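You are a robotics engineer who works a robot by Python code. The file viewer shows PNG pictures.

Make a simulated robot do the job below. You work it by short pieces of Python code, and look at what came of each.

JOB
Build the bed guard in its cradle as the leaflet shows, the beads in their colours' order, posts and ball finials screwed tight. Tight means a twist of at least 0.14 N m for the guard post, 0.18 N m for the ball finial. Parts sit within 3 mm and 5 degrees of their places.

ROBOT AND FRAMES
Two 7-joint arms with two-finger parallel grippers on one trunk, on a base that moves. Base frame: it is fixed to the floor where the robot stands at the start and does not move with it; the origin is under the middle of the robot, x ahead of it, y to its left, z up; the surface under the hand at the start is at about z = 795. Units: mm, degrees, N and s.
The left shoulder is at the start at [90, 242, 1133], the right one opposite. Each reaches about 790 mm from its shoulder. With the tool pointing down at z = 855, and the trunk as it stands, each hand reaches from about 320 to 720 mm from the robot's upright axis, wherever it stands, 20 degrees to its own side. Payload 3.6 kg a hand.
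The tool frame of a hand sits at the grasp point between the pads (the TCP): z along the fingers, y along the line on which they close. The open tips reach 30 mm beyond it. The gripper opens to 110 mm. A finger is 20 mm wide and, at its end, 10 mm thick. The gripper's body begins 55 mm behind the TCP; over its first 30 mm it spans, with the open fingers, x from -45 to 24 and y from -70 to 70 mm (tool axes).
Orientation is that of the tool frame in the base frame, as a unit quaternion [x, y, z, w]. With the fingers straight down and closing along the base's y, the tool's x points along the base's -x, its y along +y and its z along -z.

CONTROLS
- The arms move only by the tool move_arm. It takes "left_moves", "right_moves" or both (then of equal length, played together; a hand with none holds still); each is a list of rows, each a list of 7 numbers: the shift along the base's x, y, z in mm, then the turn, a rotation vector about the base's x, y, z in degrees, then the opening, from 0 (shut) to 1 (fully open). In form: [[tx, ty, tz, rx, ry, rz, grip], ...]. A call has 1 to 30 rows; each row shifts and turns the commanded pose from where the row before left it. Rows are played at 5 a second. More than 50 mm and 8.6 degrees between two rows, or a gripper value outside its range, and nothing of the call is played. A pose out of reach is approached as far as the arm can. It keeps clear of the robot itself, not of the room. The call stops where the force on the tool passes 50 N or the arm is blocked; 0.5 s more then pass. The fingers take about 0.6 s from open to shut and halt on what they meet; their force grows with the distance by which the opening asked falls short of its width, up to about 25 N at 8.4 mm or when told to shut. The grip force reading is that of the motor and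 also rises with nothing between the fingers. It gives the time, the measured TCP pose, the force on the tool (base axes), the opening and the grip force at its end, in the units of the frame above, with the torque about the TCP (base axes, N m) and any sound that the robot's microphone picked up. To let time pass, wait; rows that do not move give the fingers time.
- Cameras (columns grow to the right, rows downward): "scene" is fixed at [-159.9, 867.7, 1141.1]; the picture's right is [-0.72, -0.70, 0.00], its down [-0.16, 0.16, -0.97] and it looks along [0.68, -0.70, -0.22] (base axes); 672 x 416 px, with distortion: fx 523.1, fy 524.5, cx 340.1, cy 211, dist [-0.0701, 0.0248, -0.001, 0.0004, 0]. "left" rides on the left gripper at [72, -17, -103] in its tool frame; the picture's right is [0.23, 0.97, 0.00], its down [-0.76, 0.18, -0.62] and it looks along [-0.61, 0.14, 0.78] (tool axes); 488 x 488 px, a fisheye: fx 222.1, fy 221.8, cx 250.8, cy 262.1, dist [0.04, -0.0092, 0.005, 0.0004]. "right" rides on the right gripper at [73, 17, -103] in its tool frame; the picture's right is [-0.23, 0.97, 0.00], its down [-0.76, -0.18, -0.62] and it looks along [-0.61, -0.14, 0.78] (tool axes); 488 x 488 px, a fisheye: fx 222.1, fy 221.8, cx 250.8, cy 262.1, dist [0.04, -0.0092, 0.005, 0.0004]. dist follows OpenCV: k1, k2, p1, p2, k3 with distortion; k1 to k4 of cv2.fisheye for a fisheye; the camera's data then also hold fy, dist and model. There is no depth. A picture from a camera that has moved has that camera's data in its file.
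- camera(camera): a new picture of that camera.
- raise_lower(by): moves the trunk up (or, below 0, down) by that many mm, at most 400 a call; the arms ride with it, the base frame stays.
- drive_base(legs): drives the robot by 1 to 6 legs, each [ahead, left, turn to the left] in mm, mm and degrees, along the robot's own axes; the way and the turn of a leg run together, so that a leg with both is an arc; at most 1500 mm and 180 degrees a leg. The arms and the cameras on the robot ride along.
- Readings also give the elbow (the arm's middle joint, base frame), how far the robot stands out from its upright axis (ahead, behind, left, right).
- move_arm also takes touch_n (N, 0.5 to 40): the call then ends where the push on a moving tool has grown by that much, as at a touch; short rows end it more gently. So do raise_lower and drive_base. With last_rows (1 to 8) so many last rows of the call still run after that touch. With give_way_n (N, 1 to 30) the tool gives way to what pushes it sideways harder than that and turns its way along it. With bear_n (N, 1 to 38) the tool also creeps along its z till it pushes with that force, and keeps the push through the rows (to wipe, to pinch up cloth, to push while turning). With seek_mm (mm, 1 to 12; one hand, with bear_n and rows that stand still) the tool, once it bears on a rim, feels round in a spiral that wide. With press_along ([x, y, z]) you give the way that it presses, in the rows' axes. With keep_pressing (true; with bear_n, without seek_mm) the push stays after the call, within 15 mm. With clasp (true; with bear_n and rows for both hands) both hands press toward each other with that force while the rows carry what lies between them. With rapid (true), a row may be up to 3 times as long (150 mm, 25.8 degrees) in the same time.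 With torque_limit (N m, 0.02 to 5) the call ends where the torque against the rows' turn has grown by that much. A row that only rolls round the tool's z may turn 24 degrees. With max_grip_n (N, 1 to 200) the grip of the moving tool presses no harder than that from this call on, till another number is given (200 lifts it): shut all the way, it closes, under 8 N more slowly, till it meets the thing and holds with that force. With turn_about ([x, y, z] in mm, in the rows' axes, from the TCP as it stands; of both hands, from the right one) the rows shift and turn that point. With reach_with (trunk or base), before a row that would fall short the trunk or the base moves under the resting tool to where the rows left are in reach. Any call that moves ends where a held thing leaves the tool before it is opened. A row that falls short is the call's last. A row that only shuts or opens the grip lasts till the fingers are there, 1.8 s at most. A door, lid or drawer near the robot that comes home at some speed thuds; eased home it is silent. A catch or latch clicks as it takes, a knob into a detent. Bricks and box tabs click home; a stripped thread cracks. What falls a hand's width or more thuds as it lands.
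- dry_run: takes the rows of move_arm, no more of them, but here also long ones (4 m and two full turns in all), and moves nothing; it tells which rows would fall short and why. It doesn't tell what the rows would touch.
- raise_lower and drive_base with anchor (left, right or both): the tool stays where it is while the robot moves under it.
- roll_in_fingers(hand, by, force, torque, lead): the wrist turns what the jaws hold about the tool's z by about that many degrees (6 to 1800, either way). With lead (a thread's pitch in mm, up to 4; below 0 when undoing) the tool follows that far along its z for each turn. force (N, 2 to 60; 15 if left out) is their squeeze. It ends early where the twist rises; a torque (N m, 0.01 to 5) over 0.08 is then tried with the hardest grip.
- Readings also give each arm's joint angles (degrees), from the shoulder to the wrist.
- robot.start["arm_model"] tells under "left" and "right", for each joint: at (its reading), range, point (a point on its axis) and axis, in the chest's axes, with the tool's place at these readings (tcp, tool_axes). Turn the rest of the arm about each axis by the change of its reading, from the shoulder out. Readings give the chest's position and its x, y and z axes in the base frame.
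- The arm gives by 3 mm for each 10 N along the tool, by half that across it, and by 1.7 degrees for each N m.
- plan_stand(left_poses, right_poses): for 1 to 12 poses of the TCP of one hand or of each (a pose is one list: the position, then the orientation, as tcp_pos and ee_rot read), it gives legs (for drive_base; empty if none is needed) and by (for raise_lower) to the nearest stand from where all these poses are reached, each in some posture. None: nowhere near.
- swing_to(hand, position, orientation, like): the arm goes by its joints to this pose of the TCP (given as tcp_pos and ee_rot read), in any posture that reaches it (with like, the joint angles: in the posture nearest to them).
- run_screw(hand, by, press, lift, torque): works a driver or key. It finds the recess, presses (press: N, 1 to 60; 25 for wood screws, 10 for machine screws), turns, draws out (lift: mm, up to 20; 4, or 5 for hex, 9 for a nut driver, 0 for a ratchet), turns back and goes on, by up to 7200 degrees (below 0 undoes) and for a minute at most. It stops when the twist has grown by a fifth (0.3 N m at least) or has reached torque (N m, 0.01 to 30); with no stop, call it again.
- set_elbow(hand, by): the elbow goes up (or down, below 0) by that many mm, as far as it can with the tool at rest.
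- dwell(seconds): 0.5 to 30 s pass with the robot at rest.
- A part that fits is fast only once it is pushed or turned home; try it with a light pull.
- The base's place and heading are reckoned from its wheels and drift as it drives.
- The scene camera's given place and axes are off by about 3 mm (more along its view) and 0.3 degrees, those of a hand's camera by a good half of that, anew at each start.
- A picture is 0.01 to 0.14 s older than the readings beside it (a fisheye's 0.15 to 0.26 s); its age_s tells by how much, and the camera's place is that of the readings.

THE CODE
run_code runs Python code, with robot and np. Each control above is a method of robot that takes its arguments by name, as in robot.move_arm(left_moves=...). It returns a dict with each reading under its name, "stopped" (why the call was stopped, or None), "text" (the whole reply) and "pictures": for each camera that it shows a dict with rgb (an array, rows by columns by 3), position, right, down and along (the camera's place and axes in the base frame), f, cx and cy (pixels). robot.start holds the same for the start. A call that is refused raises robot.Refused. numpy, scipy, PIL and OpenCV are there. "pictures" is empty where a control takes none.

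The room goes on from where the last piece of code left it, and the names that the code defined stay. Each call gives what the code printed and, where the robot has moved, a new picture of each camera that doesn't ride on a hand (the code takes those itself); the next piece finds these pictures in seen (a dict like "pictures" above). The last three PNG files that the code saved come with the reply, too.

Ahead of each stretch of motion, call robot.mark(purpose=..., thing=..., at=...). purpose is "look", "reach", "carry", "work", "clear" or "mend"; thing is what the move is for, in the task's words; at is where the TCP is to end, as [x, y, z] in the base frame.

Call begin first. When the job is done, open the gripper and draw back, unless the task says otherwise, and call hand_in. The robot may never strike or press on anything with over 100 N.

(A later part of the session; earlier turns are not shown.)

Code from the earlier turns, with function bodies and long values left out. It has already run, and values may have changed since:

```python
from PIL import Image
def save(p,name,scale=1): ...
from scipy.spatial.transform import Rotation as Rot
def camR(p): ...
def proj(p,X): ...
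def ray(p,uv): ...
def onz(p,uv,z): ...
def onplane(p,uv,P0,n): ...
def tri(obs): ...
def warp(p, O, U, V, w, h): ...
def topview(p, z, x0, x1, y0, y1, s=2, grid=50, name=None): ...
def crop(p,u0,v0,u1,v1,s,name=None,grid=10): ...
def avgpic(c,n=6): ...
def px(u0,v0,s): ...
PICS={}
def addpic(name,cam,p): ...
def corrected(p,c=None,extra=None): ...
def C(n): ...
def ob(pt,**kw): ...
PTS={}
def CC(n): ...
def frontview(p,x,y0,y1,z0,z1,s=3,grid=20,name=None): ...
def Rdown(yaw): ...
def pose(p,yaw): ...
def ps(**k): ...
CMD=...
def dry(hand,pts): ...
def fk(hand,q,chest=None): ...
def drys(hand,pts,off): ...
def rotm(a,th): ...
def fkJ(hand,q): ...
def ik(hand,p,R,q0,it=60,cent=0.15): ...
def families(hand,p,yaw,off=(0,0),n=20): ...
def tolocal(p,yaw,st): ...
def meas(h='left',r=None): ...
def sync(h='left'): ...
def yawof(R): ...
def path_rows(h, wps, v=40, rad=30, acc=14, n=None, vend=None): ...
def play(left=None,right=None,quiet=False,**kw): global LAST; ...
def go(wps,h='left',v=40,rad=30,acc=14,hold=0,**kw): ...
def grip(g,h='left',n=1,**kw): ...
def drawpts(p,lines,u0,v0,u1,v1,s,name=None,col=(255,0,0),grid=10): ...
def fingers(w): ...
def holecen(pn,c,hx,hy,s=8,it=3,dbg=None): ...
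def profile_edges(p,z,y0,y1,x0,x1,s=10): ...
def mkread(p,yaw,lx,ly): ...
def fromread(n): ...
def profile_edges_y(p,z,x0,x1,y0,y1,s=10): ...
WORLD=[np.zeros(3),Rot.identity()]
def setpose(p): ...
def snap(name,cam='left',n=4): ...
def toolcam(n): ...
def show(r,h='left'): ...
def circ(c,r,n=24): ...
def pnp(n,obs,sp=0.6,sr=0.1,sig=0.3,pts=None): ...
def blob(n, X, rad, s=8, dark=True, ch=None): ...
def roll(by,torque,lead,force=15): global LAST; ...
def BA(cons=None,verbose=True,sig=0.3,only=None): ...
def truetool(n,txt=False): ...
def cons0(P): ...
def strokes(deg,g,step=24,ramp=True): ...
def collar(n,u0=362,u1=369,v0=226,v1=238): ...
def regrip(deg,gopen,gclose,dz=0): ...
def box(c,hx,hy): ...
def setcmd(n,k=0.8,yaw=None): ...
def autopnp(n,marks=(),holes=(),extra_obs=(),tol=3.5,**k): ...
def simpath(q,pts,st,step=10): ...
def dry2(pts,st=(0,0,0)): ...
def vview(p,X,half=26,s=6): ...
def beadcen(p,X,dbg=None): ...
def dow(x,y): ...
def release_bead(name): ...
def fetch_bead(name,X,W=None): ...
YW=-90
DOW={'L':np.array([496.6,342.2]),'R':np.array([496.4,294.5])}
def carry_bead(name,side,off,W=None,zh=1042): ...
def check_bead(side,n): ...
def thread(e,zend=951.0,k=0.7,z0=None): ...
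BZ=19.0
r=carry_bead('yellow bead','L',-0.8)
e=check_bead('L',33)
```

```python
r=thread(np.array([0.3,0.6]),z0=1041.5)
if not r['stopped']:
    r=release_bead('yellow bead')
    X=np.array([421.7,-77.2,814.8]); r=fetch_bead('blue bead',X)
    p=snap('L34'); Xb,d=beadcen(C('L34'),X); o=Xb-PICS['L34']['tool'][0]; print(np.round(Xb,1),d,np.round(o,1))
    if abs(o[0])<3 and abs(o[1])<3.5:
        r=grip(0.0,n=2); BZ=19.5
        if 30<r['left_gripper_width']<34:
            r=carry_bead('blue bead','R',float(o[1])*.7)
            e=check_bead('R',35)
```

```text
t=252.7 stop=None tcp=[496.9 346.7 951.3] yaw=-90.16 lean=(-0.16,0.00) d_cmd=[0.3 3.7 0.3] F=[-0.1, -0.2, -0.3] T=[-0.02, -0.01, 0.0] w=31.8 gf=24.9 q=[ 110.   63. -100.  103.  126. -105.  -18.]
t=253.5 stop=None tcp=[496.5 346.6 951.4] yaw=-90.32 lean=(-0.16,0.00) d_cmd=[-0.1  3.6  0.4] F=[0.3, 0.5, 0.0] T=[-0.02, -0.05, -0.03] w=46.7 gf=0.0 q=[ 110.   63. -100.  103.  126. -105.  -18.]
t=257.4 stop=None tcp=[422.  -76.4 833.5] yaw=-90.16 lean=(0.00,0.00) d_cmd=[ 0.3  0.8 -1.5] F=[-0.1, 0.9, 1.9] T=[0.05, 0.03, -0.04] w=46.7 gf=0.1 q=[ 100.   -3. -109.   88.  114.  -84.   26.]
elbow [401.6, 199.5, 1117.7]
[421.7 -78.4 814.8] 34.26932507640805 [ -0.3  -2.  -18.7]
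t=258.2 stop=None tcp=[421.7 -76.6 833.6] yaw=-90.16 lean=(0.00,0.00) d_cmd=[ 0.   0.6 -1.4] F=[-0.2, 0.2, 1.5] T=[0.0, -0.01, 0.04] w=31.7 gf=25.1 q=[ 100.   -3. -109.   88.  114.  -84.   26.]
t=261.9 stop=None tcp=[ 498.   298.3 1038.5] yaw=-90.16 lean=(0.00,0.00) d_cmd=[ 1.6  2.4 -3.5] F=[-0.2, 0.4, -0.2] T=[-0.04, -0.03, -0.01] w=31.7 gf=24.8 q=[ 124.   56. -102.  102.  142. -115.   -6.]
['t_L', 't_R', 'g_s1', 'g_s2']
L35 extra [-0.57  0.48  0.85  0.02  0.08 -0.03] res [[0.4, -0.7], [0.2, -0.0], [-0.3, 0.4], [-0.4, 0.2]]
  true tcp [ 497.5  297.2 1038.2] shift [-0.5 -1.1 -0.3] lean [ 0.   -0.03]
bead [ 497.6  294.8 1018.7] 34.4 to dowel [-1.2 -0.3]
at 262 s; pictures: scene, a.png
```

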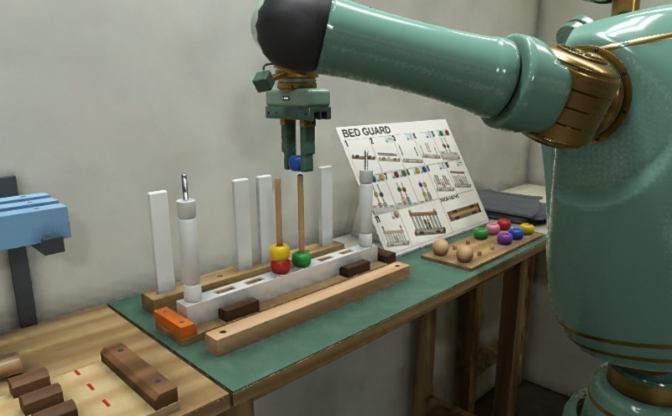

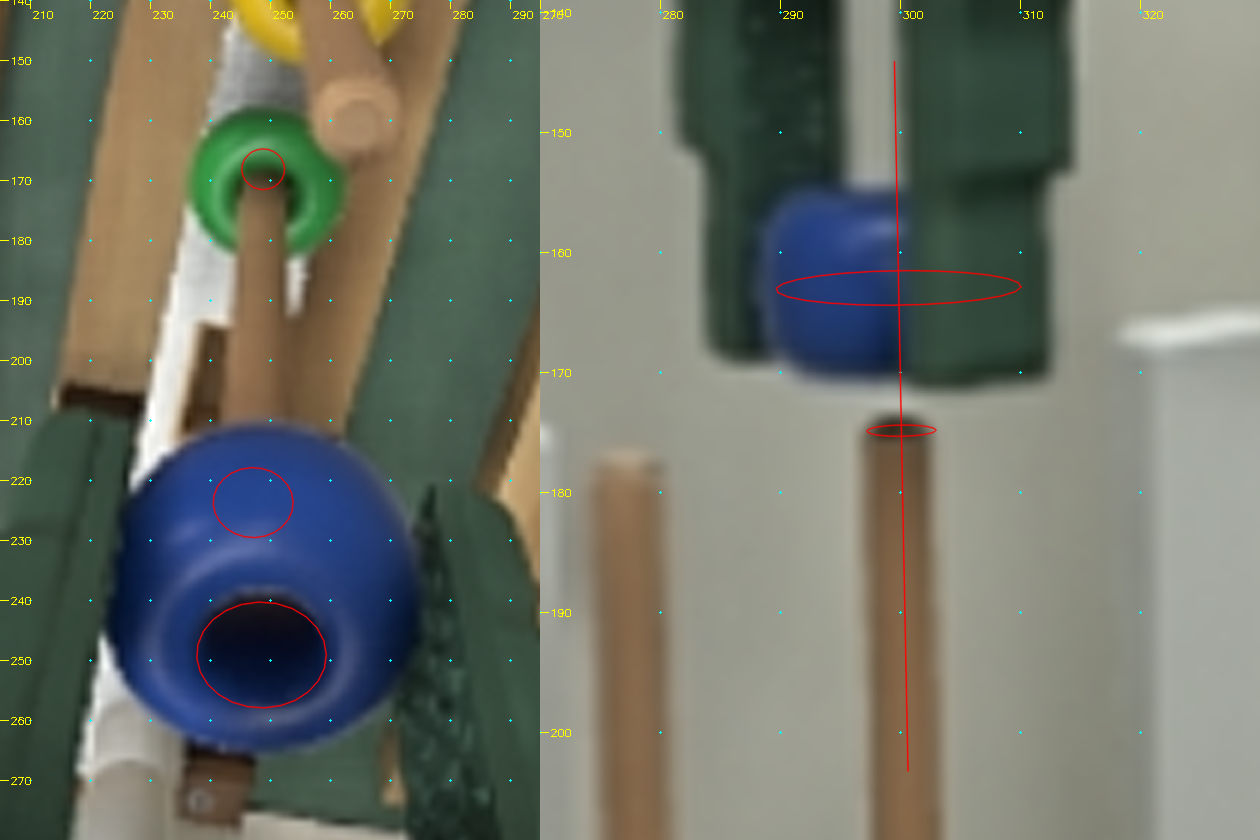

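```python
r=thread(e,z0=1039.0,k=0.9,zend=951.5)
if not r['stopped']:
    r=release_bead('blue bead')
    robot.mark(purpose='reach',thing='green bead',at=[421.8,-187,835])
    x,y,z=CMD['left'][0]
    r=go([((x,y-18,1044),-90),((415,190,1040),-90),((365,60,1010),-90)],rad=[22,70],v=47,acc=15)
    b0=r['robot x, y, heading']; t0=meas()[0]
    r=robot.drive_base(legs=[[65,-135,0]]); LAST=r; show(r); print(b0,r['robot x, y, heading'],t0)
    p=snap('L36'); save(p,'a.png',2.5); s=snap('S136','scene')
```

```text
t=265.9 stop=None tcp=[497.2 296.9 951.9] yaw=-90.16 lean=(0.00,0.00) d_cmd=[0.8 1.  0.4] F=[0.0, -1.1, -0.3] T=[0.02, 0.0, -0.02] w=31.7 gf=24.8 q=[ 112.   57. -102.  105.  127. -103.  -10.]
t=266.7 stop=None tcp=[498.3 297.4 952.7] yaw=-90.16 lean=(0.08,-0.08) d_cmd=[1.9 1.5 1.2] F=[-0.8, -0.4, 0.4] T=[0.01, -0.01, -0.03] w=46.8 gf=0.1 q=[ 112.   57. -102.  105.  127. -103.  -10.]
t=269.3 stop=None tcp=[ 366.    61.5 1011.4] yaw=-90.00 lean=(0.00,-0.16) d_cmd=[1.  1.5 1.4] F=[0.4, -0.4, 0.9] T=[0.02, -0.01, -0.02] w=46.8 gf=0.1 q=[ 126.   25. -101.  124.  137.  -93.   32.]
t=270.9 stop=None tcp=[ 432.5  -74.7 1011.5] yaw=-89.84 lean=(0.00,-0.16) d_cmd=[  67.5 -134.7    1.5] F=[0.3, -0.9, 0.4] T=[0.01, 0.01, 0.0] w=46.8 gf=0.1 q=[ 126.   25. -101.  124.  137.  -93.   32.]
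[-1.8, -2.9, 0.3] [67.7, -135.2, 0.5] [ 366.    61.5 1011.4]
at 271 s; pictures: scene, a.png
```

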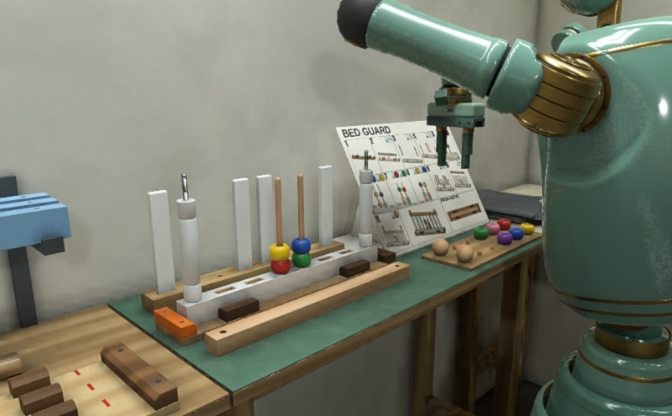

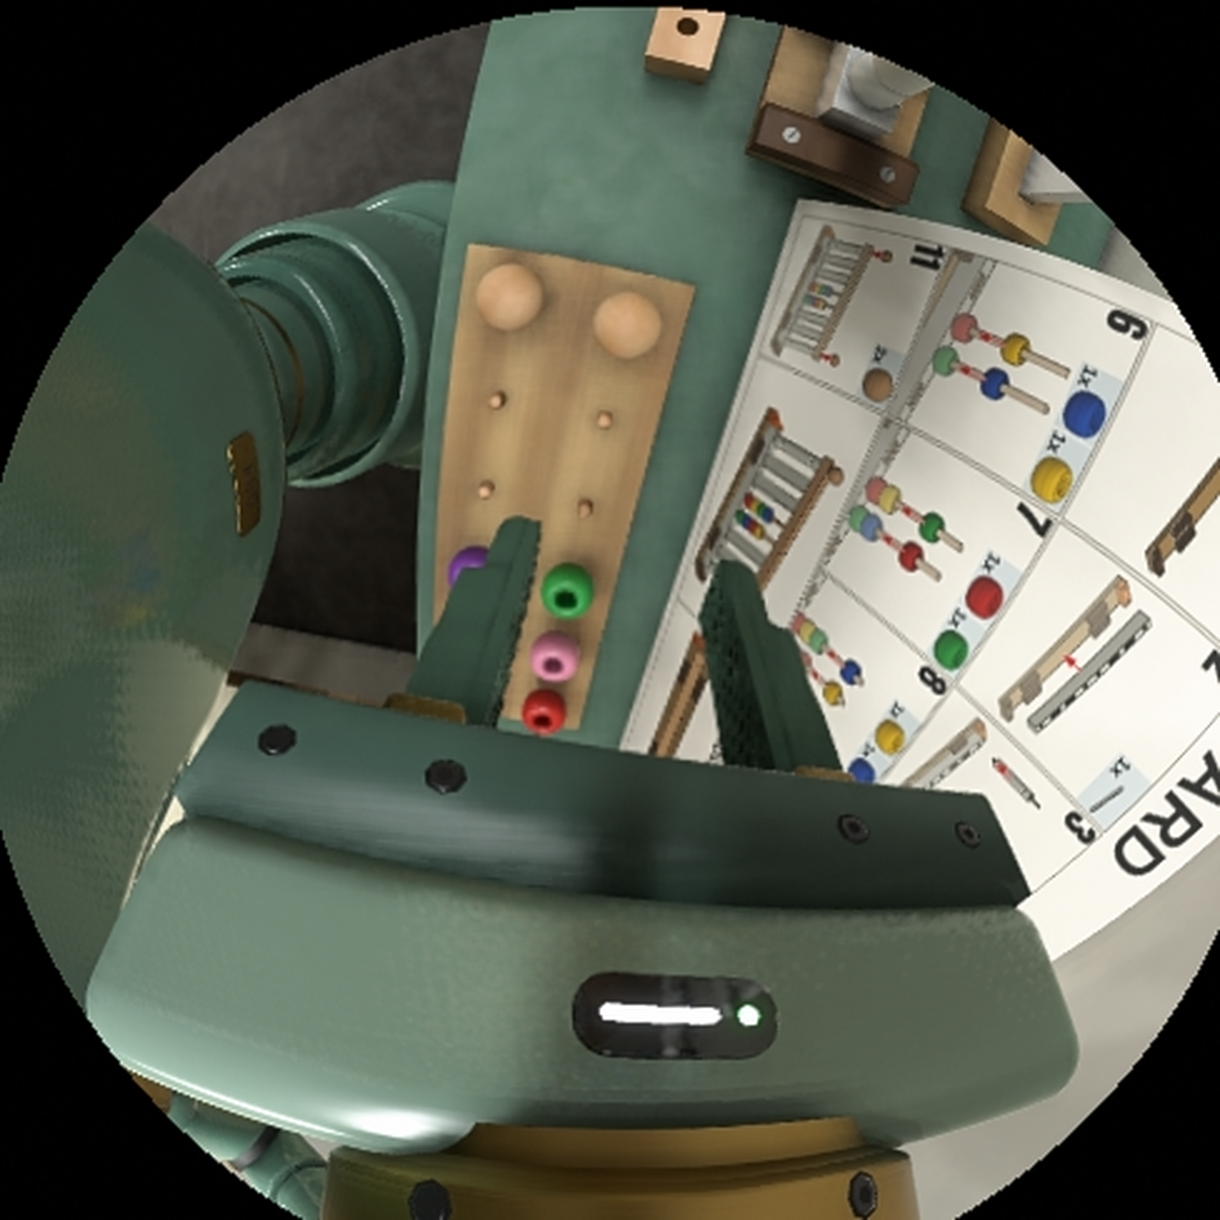

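```python
dbg=[]; eo=[]
for k in('g2','pi','r2'):
    X,d=beadcen(C('L36'),PTS['bead_'+k],dbg); print(k,np.round(X,1),round(d,1),np.round(X-PTS['bead_'+k],1)); eo.append(('bead_'+k,proj(C('L36'),X)))
for m in('t_R','scr1','scr2'):
    uv=blob('L36',PTS[m],9); print(m,np.round(onz(C('L36'),uv,PTS[m][2])-PTS[m],1))
autopnp('L36',('t_R','scr1','scr2'),(),extra_obs=eo,tol=8,sp=3,sr=.25)
print(truetool('L36',True))
Image.fromarray(np.hstack(dbg)).save('a.png')
```

```text
g2 [ 421.7 -191.2  814.9] 33.5 [ 0.1 -3.6  0. ]
pi [ 421.7 -246.3  814.9] 34.8 [ 0.4 -3.1  0. ]
r2 [ 421.6 -298.5  815. ] 32.4 [ 0.7 -1.   0. ]
t_R [ 0.3 -2.4 -0. ]
scr1 [ 0.9 -2.7  0. ]
scr2 [ 2.7 -1.   0. ]
['t_R', 'scr1', 'scr2', 'bead_g2', 'bead_pi', 'bead_r2']
L36 extra [ 1.15 -3.72 -1.85  0.19  0.14  0.13] res [[0.2, -0.1], [-0.0, -0.1], [-0.4, 0.2], [0.3, -0.2], [0.1, -0.1], [-0.2, 0.6]]
  true tcp [ 432.5  -70.9 1010.9] shift [-0.   3.8 -0.6] lean [-0.08 -0.38]
tcp [ 432.5  -70.9 1010.9] shift [-0.   3.8 -0.6] turn [-0.23  0.14  0.01]
at 271 s; pictures: a.png
```

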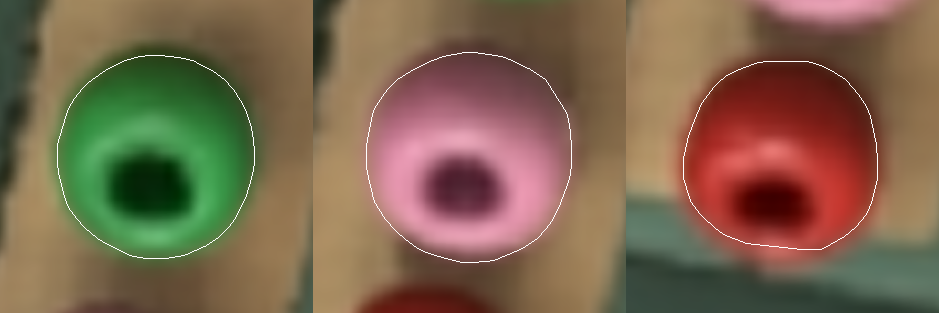

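```python
OFF=np.array([-0.3,2.5,0.])
def meas(h='left',r=None):
    r=r or LAST; return np.array(r[h+'_tcp_pos'],float)+OFF,Rot.from_quat(r[h+'_ee_rot'])
CMD['left']=[np.array([432.0,-72.0,1010.6]),Rdown(-89.9)]
robot.mark(purpose='reach',thing='green bead',at=[421.8,-189.5,835])
X=np.array([421.7,-187.5,814.8])
r=go([((X[0],X[1],915),-90),((X[0],X[1],835),-90)],rad=45,v=40,hold=2); print(r['left_elbow'])
p=snap('L37'); Xb,d=beadcen(C('L37'),X); o=Xb-PICS['L37']['tool'][0]; print(np.round(Xb,1),d,np.round(o,1)); crop(p,190,160,310,300,5,'b.png')
if abs(o[0])<3 and abs(o[1])<3.5:
    r=grip(0.0,n=2); BZ=19.5
    if 30<r['left_gripper_width']<34:
        r=carry_bead('green bead','L',float(o[1])*.7); print(r['left_elbow'])
        e=check_bead('L',38)
```

```text
t=273.5 stop=None tcp=[ 422.8 -186.6  834.6] yaw=-89.84 lean=(0.08,-0.24) d_cmd=[ 1.1  0.9 -0.4] F=[0.5, -0.6, 0.9] T=[0.02, 0.03, 0.0] w=46.8 gf=0.1 q=[ 104.   -1. -112.  105.  109.  -80.   39.]
[466.1, 74.5, 1135.2]
[ 421.9 -186.7  814.8] 34.17812503117768 [ -0.9  -0.1 -19.8]
t=274.4 stop=None tcp=[ 423.2 -186.8  834.7] yaw=-89.84 lean=(-0.08,-0.08) d_cmd=[ 1.5  0.7 -0.3] F=[-0.4, 0.5, 1.5] T=[-0.01, 0.01, 0.02] w=31.8 gf=24.9 q=[ 104.   -1. -112.  105.  109.  -80.   39.]
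t=278.7 stop=None tcp=[ 498.1  345.1 1041.9] yaw=-89.84 lean=(-0.08,-0.24) d_cmd=[ 1.5  2.8 -0.1] F=[-0.3, 0.5, 0.0] T=[-0.01, 0.01, 0.01] w=31.8 gf=24.3 q=[ 130.   81. -104.  101.  144. -129.  -24.]
[223.9, 410.9, 1164.1]
['t_L', 'oscr1', 'oscr2', 't_R', 'g_s1', 'g_s2']
L38 extra [-0.42  1.01  0.34 -0.    0.16 -0.21] res [[0.0, 0.0], [-0.1, -0.0], [0.3, -0.4], [-0.5, -0.4], [-0.1, 0.5], [0.1, 0.3]]
  true tcp [ 497.6  344.  1042.3] shift [-0.5 -1.1  0.4] lean [-0.06 -0.2 ]
bead [ 497.5  343.9 1022.8] 33.6 to dowel [-0.9 -1.7]
at 279 s; pictures: scene, b.png, a.png
```

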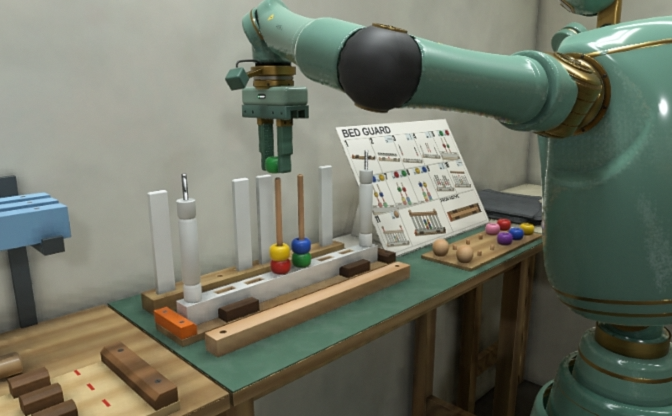

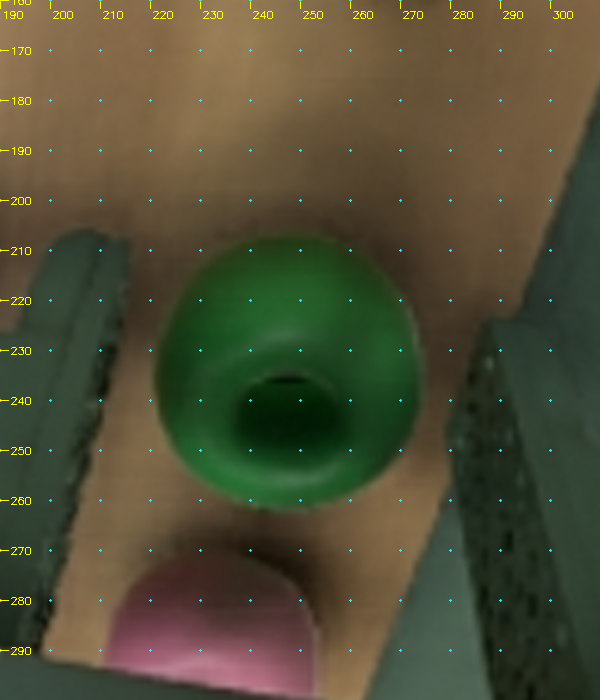

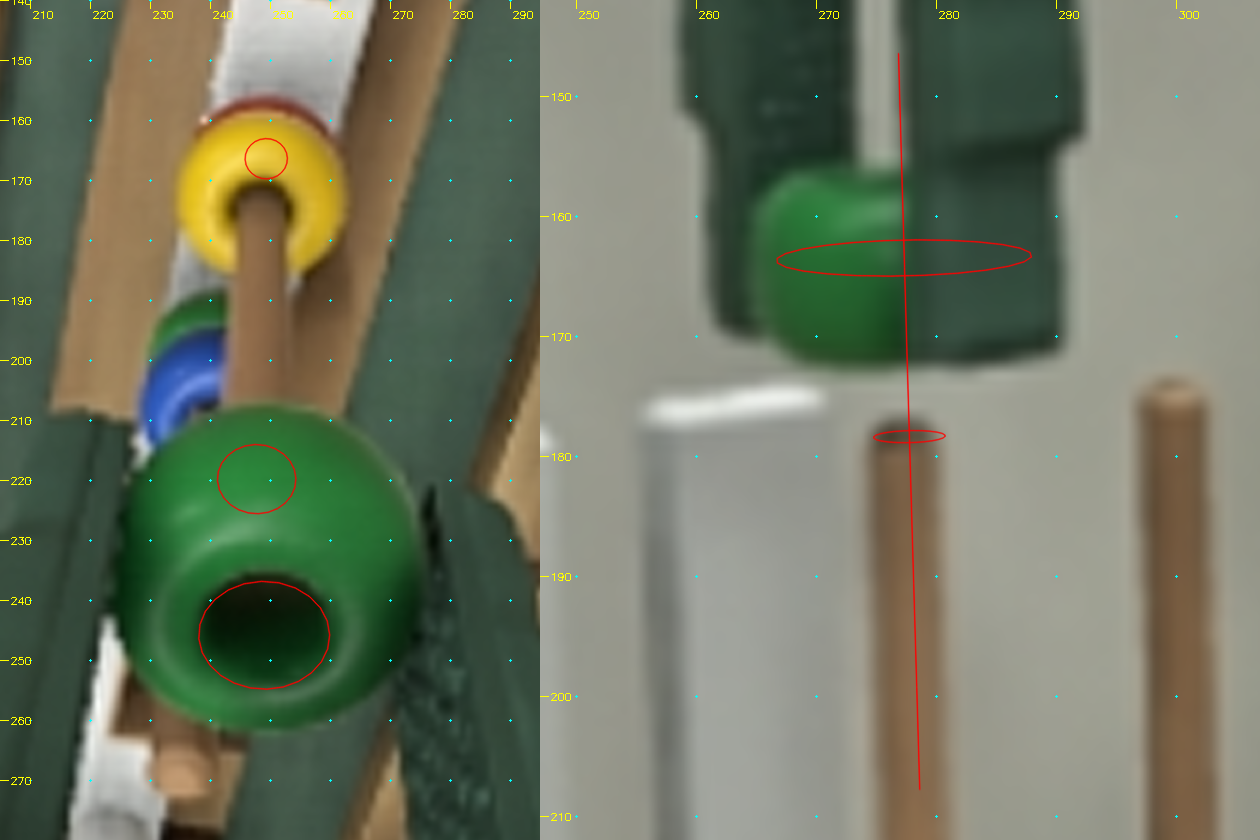

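```python
r=thread(e,z0=1042.0,k=1.0,zend=951.5)
def next_bead(name,X,side,n):
    global BZ
    X=np.array(X,float); r=fetch_bead(name,X)
    if r['stopped']: return None
    p=snap('L%d'%n); Xb,d=beadcen(C('L%d'%n),X); o=Xb-PICS['L%d'%n]['tool'][0]; print(np.round(Xb,1),d,np.round(o,1)); crop(p,190,160,310,300,5,'b.png')
    if abs(o[0])<3 and abs(o[1])<3.5:
        r=grip(0.0,n=2); BZ=19.5
        if 30<r['left_gripper_width']<34:
            r=carry_bead(name,side,float(o[1])*.7)
            return check_bead(side,n+1)
if not r['stopped']:
    r=release_bead('green bead')
    e=next_bead('red bead',(421.2,-297.8,814.8),'R',39)
```

```text
t=282.9 stop=None tcp=[495.8 343.1 950. ] yaw=-89.84 lean=(-0.08,-0.08) d_cmd=[-0.8  0.8 -1.5] F=[-0.4, -0.4, -0.2] T=[0.01, -0.02, -0.01] w=31.8 gf=25.2 q=[ 117.   84. -106.  105.  126. -108.  -35.]
t=283.7 stop=None tcp=[496.2 343.  949.5] yaw=-89.84 lean=(-0.08,-0.08) d_cmd=[-0.4  0.7 -2. ] F=[0.4, 0.3, -0.3] T=[0.01, -0.04, -0.03] w=46.8 gf=0.1 q=[ 117.   84. -106.  105.  126. -108.  -35.]
t=288.4 stop=None tcp=[ 420.3 -297.3  835.4] yaw=-89.84 lean=(-0.08,-0.08) d_cmd=[-0.9  0.5  0.4] F=[0.7, -0.2, 0.1] T=[-0.04, 0.0, -0.01] w=46.8 gf=0.1 q=[ 101.  -20. -111.   80.  117.  -82.   34.]
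elbow [434.4, -28.9, 1124.2]
[ 420.8 -296.   814.8] 33.78784406851324 [  0.5   1.3 -20.6]
t=289.2 stop=None tcp=[ 420.2 -296.5  836.1] yaw=-90.00 lean=(-0.08,-0.08) d_cmd=[-1.   1.3  1.1] F=[-0.1, 0.1, 0.2] T=[-0.02, 0.01, -0.02] w=31.7 gf=25.1 q=[ 101.  -21. -111.   80.  117.  -82.   34.]
t=293.7 stop=None tcp=[ 495.   292.  1042.1] yaw=-89.84 lean=(-0.08,-0.08) d_cmd=[-1.4 -1.6  0.1] F=[0.1, -0.5, 0.2] T=[0.04, -0.03, 0.03] w=31.7 gf=24.8 q=[ 128.   79. -102.  109.  145. -127.  -14.]
['t_L', 'oscr2', 't_R', 'g_s1', 'g_s2']
L40 extra [-0.43  0.74  0.27 -0.1  -0.04  0.07] res [[0.5, -2.2], [-0.4, -3.0], [0.3, -0.1], [-0.1, 1.7], [-0.2, 1.3]]
  true tcp [ 494.8  291.4 1042.2] shift [-0.2 -0.6  0.1] lean [-0.14 -0.04]
bead [ 494.6  292.3 1022.7] 34.3 to dowel [1.8 2.2]
at 294 s; pictures: scene, b.png, a.png
```

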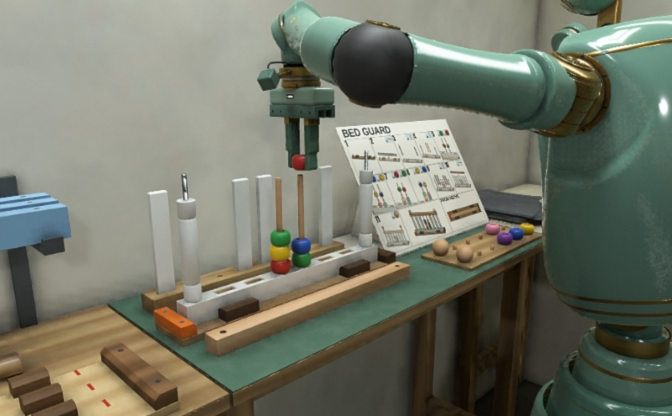

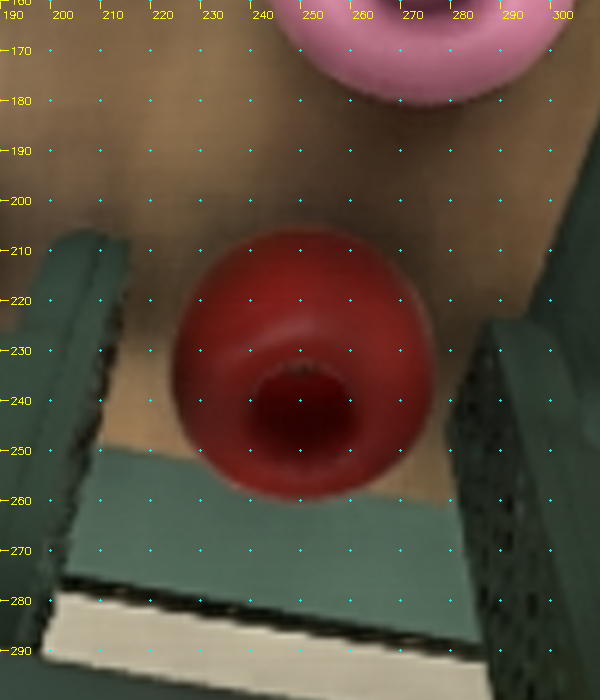

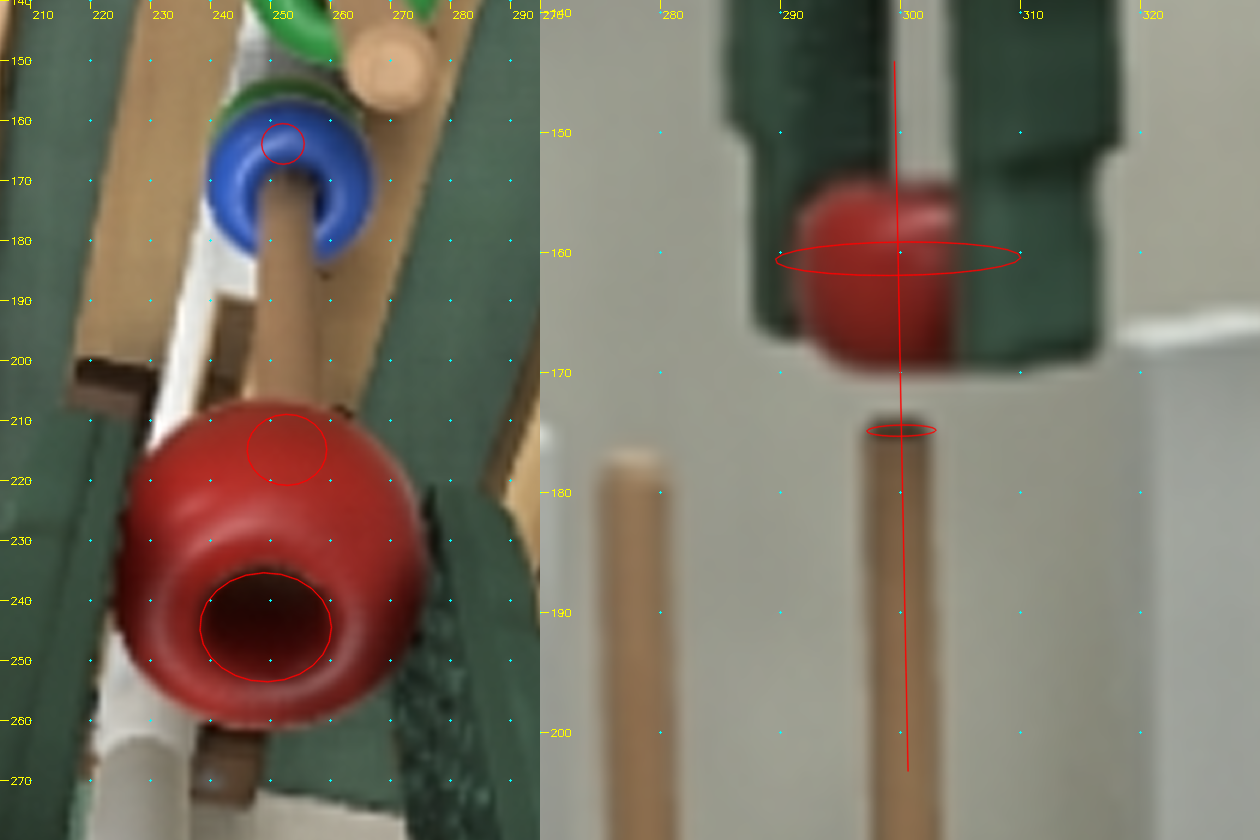

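```python
r=thread(e,z0=1042.0,k=0.85,zend=951.5)
if not r['stopped']:
    r=release_bead('red bead')
    e=next_bead('blue bead',(361.8,-242.7,814.8),'L',41)
```

```text
t=297.9 stop=None tcp=[495.8 294.3 949.9] yaw=-90.00 lean=(-0.08,-0.08) d_cmd=[-0.6  0.7 -1.6] F=[0.4, -0.3, -0.4] T=[-0.02, 0.0, 0.0] w=31.7 gf=25.1 q=[ 114.   81. -103.  111.  126. -108.  -26.]
t=298.7 stop=None tcp=[496.1 294.2 949.4] yaw=-90.00 lean=(-0.08,-0.08) d_cmd=[-0.3  0.6 -2.1] F=[-0.1, -1.0, 0.9] T=[0.02, 0.01, 0.02] w=46.5 gf=0.0 q=[ 114.   81. -103.  111.  126. -108.  -26.]
t=303.0 stop=None tcp=[ 361.1 -240.2  833. ] yaw=-90.00 lean=(-0.08,-0.08) d_cmd=[-0.7  2.5 -2. ] F=[0.4, 0.8, 0.3] T=[0.02, 0.0, -0.02] w=46.5 gf=0.0 q=[ 103.  -13. -112.  103.  110.  -80.   49.]
elbow [450.8, 9.4, 1134.8]
[ 361.1 -241.6  814.8] 33.96714933757095 [  0.   -1.4 -18.2]
t=303.8 stop=None tcp=[ 361.2 -239.8  832.6] yaw=-89.84 lean=(-0.08,-0.08) d_cmd=[-0.6  2.9 -2.4] F=[-0.6, -0.2, 0.5] T=[0.03, 0.01, 0.03] w=31.5 gf=24.5 q=[ 103.  -13. -112.  103.  110.  -80.   49.]
t=308.3 stop=None tcp=[ 496.4  346.7 1040.5] yaw=-89.84 lean=(-0.08,-0.08) d_cmd=[-0.2  3.5 -1.5] F=[0.3, 0.0, -0.9] T=[-0.01, 0.01, -0.01] w=31.5 gf=24.8 q=[ 125.   81.  -99.  101.  144. -130.  -23.]
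['t_L', 'oscr1', 'oscr2', 't_R', 'g_s1', 'g_s2']
L42 extra [-0.39  1.82  1.2   0.02  0.12 -0.31] res [[-0.1, 0.2], [-0.2, 0.0], [0.8, -0.5], [-0.5, -0.8], [-0.1, 0.5], [0.1, 0.4]]
  true tcp [ 496.3  344.4 1040.7] shift [-0.1 -2.3  0.2] lean [ 0.02 -0.11]
bead [ 496.5  342.  1021.2] 34.2 to dowel [0.1 0.2]
at 308 s; pictures: scene, b.png, a.png
```

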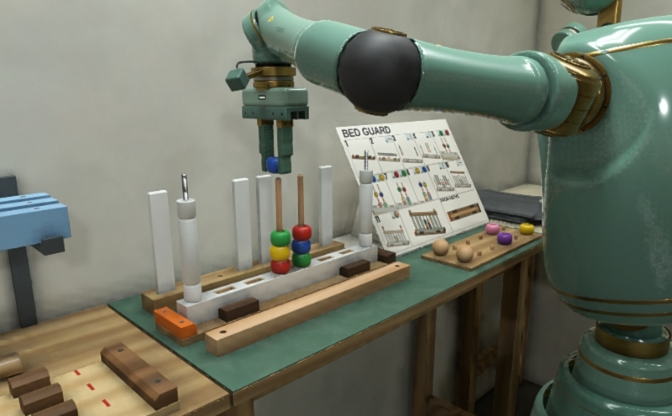

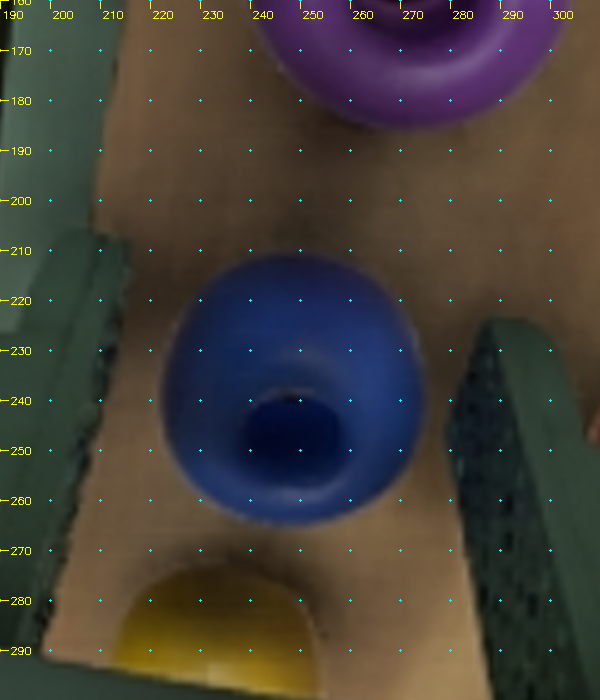

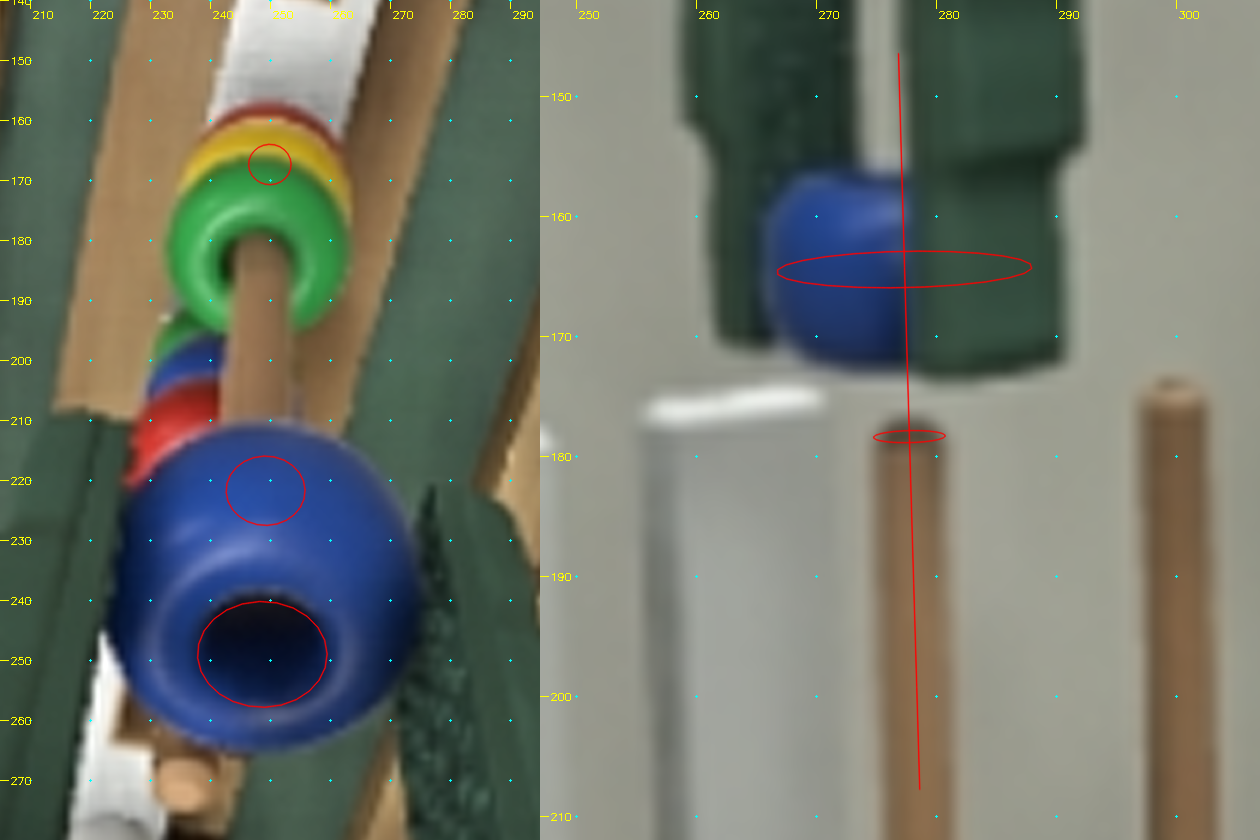

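```python
r=thread(np.array([-0.1,-1.4]),z0=1041.0,k=1,zend=955.0)
s=snap('S143','scene'); crop(s,250,170,330,290,7,'a.png',grid=0)
p0,R0=CMD['left']; pts=[(496,325,1044),(425,170,1038),(387,-228,965),(361.8,-298.3,900),(361.8,-298.3,835)]
rows=[list(map(float,np.array(b)-np.array(a)))+[0,0,0,.42] for a,b in zip([p0]+pts[:-1],pts)]
print(robot.dry_run(left_moves=rows)['text'])
```

```text
t=312.3 stop=None tcp=[497.1 344.  954.2] yaw=-90.00 lean=(-0.08,-0.08) d_cmd=[ 0.5  0.8 -0.8] F=[-0.7, 0.0, 0.0] T=[0.0, 0.03, -0.02] w=31.5 gf=24.9 q=[ 113.   84. -100.  104.  127. -110.  -34.]
every row is in reach
at 312 s; pictures: scene, a.png
```

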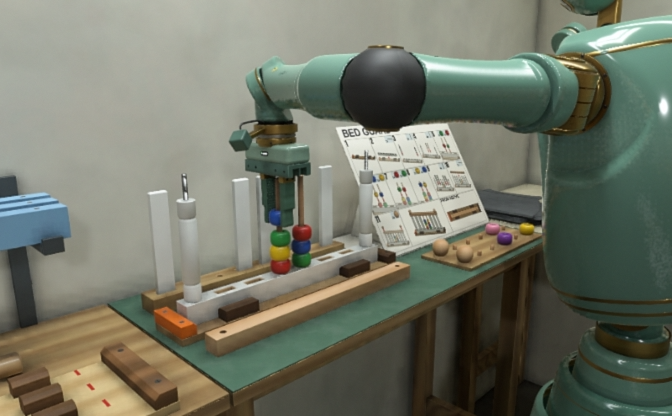

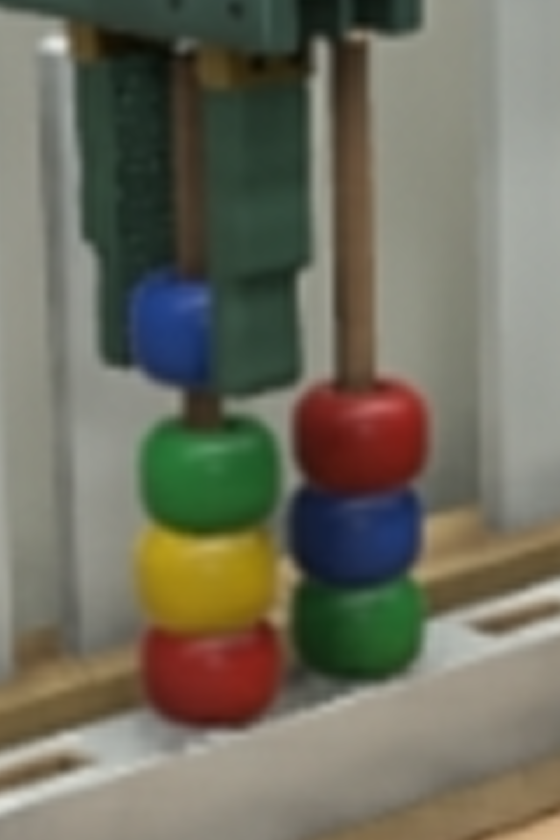

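```python
r=release_bead('blue bead')
CMD['left'][0]=CMD['left'][0]+np.array([0,.4,-.8])
e=next_bead('yellow bead',(361.8,-298.0,814.8),'R',43)
```

```text
t=313.0 stop=None tcp=[496.  343.4 954.1] yaw=-90.00 lean=(-0.16,-0.16) d_cmd=[-0.6  0.2 -0.9] F=[0.0, -0.1, 0.3] T=[0.01, -0.01, -0.01] w=46.9 gf=0.0 q=[ 113.   84. -100.  104.  127. -110.  -34.]
t=317.8 stop=None tcp=[ 362.9 -297.9  835.1] yaw=-89.84 lean=(0.08,-0.24) d_cmd=[1.1 0.1 0.1] F=[-0.1, 0.8, 0.2] T=[-0.02, 0.0, 0.0] w=46.9 gf=0.0 q=[  99.  -22. -108.   89.  113.  -87.   47.]
elbow [434.1, -31.6, 1111.6]
[ 361.5 -295.   814.8] 34.13852071508448 [ -1.4   2.9 -20.3]
t=318.7 stop=None tcp=[ 361.5 -300.8  835.6] yaw=-89.84 lean=(0.08,-0.24) d_cmd=[-0.3 -2.8  0.6] F=[0.9, 0.8, 0.4] T=[0.01, 0.0, 0.02] w=31.6 gf=25.1 q=[  98.  -22. -108.   89.  113.  -87.   47.]
t=323.2 stop=None tcp=[ 495.   292.2 1042.9] yaw=-89.84 lean=(0.08,-0.24) d_cmd=[-1.4 -0.3  0.9] F=[0.7, -0.1, 0.1] T=[0.02, 0.0, -0.01] w=31.6 gf=25.0 q=[ 120.   78.  -92.  108.  146. -130.  -12.]
['oscr2', 't_R', 'g_s1', 'g_s2']
L44 extra [ 0.16  1.53  1.49  0.05 -0.09  0.01] res [[-0.1, -2.7], [0.1, -0.2], [0.2, 0.7], [-0.0, 0.5]]
  true tcp [ 495.9  290.1 1042.8] shift [ 0.9 -2.1 -0.1] lean [ 0.17 -0.22]
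bead [ 495.5  293.1 1023.3] 35.2 to dowel [0.9 1.4]
at 323 s; pictures: scene, b.png, a.png
```

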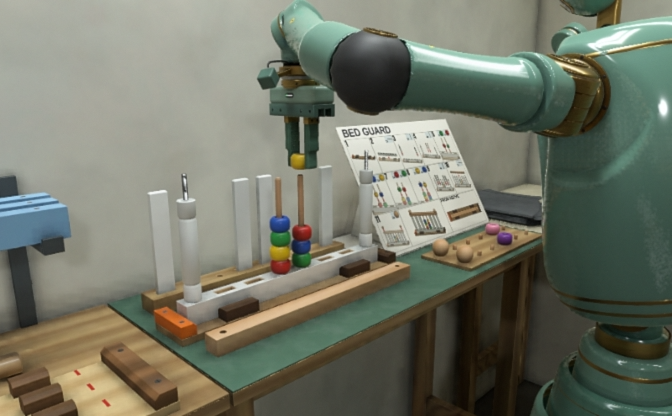

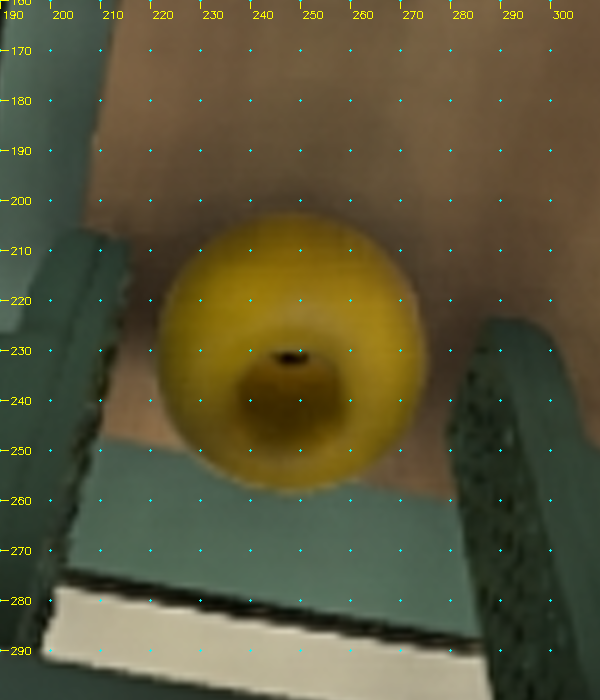

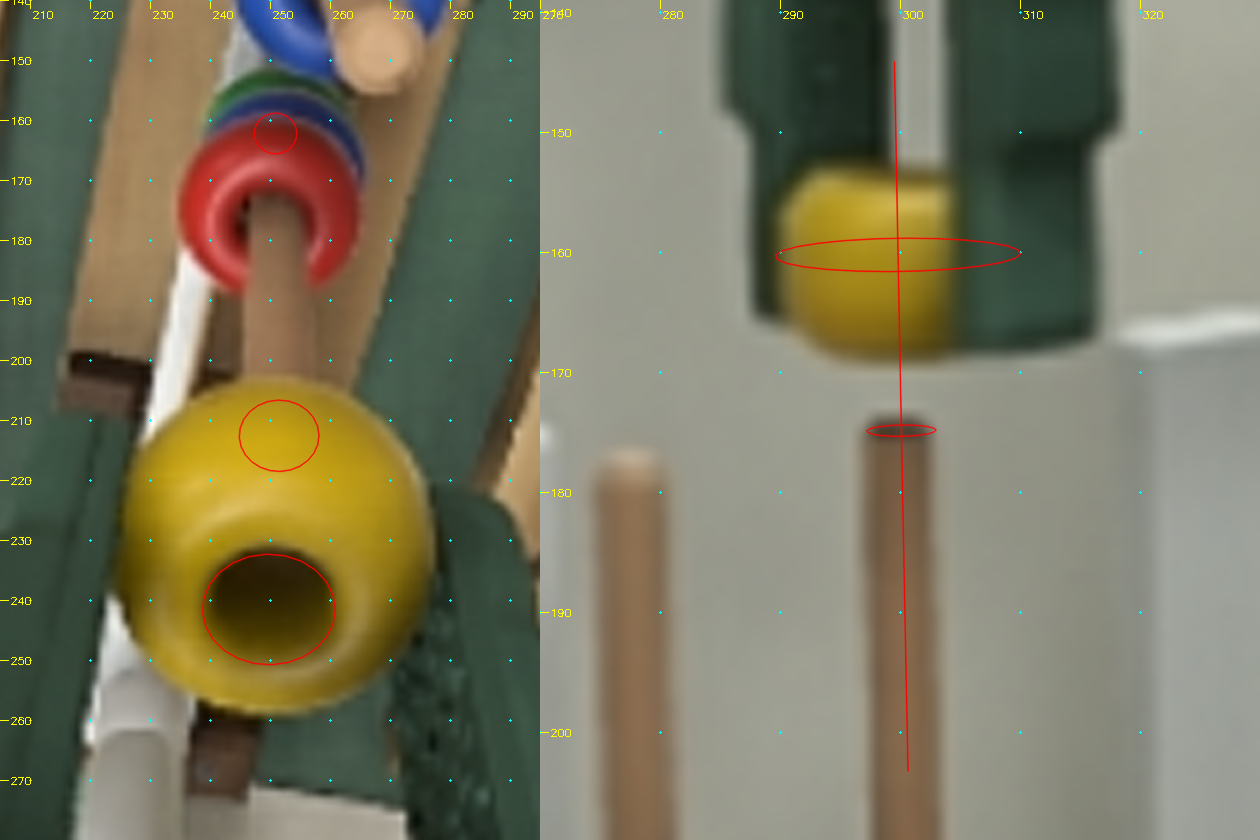

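```python
r=thread(np.array([0.7,0.4]),z0=1042.5,k=1,zend=951.5)
if not r['stopped']:
    r=release_bead('yellow bead')
    robot.mark(purpose='reach',thing='first slat',at=[601.6,499.7,962])
    x,y,z=CMD['left'][0]
    r=go([((x,y,1052),-90,0.40),((560,300,1052),-90,0.28)],rad=20,v=40)
    b0=r['robot x, y, heading']; t0=meas()[0]
    r=robot.drive_base(legs=[[-42,128,0]]); LAST=r; show(r); print(b0,r['robot x, y, heading'],t0)
    p=snap('L45'); save(p,'a.png',2.5); s=snap('S145','scene')
```

```text
t=327.7 stop=None tcp=[497.6 292.5 952. ] yaw=-89.84 lean=(0.08,-0.24) d_cmd=[1.2 0.  0.5] F=[1.0, 0.0, 0.0] T=[0.01, -0.02, -0.01] w=31.6 gf=25.3 q=[ 106.   81.  -94.  111.  127. -110.  -24.]
t=328.4 stop=None tcp=[497.5 290.6 951.4] yaw=-89.84 lean=(0.08,-0.24) d_cmd=[ 1.1 -1.9 -0.1] F=[0.4, -0.2, -0.3] T=[0.03, -0.01, 0.01] w=46.4 gf=0.0 q=[ 106.   81.  -94.  111.  127. -110.  -24.]
t=330.5 stop=None tcp=[ 558.9  300.8 1052.4] yaw=-89.84 lean=(0.00,-0.32) d_cmd=[-1.1  0.8  0.4] F=[-0.3, 0.1, 0.0] T=[0.03, 0.02, 0.01] w=30.6 gf=0.1 q=[ 116.   68.  -90.   91.  144. -130.  -19.]
t=332.3 stop=None tcp=[ 514.   433.7 1052.3] yaw=-89.68 lean=(0.00,-0.32) d_cmd=[-46.  133.7   0.3] F=[0.2, 0.5, 0.1] T=[-0.01, 0.01, 0.0] w=30.6 gf=0.0 q=[ 116.   68.  -90.   91.  144. -130.  -19.]
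[67.5, -134.8, 0.5] [26.8, -8.2, 0.4] [ 558.9  300.8 1052.4]
at 332 s; pictures: scene, a.png
```

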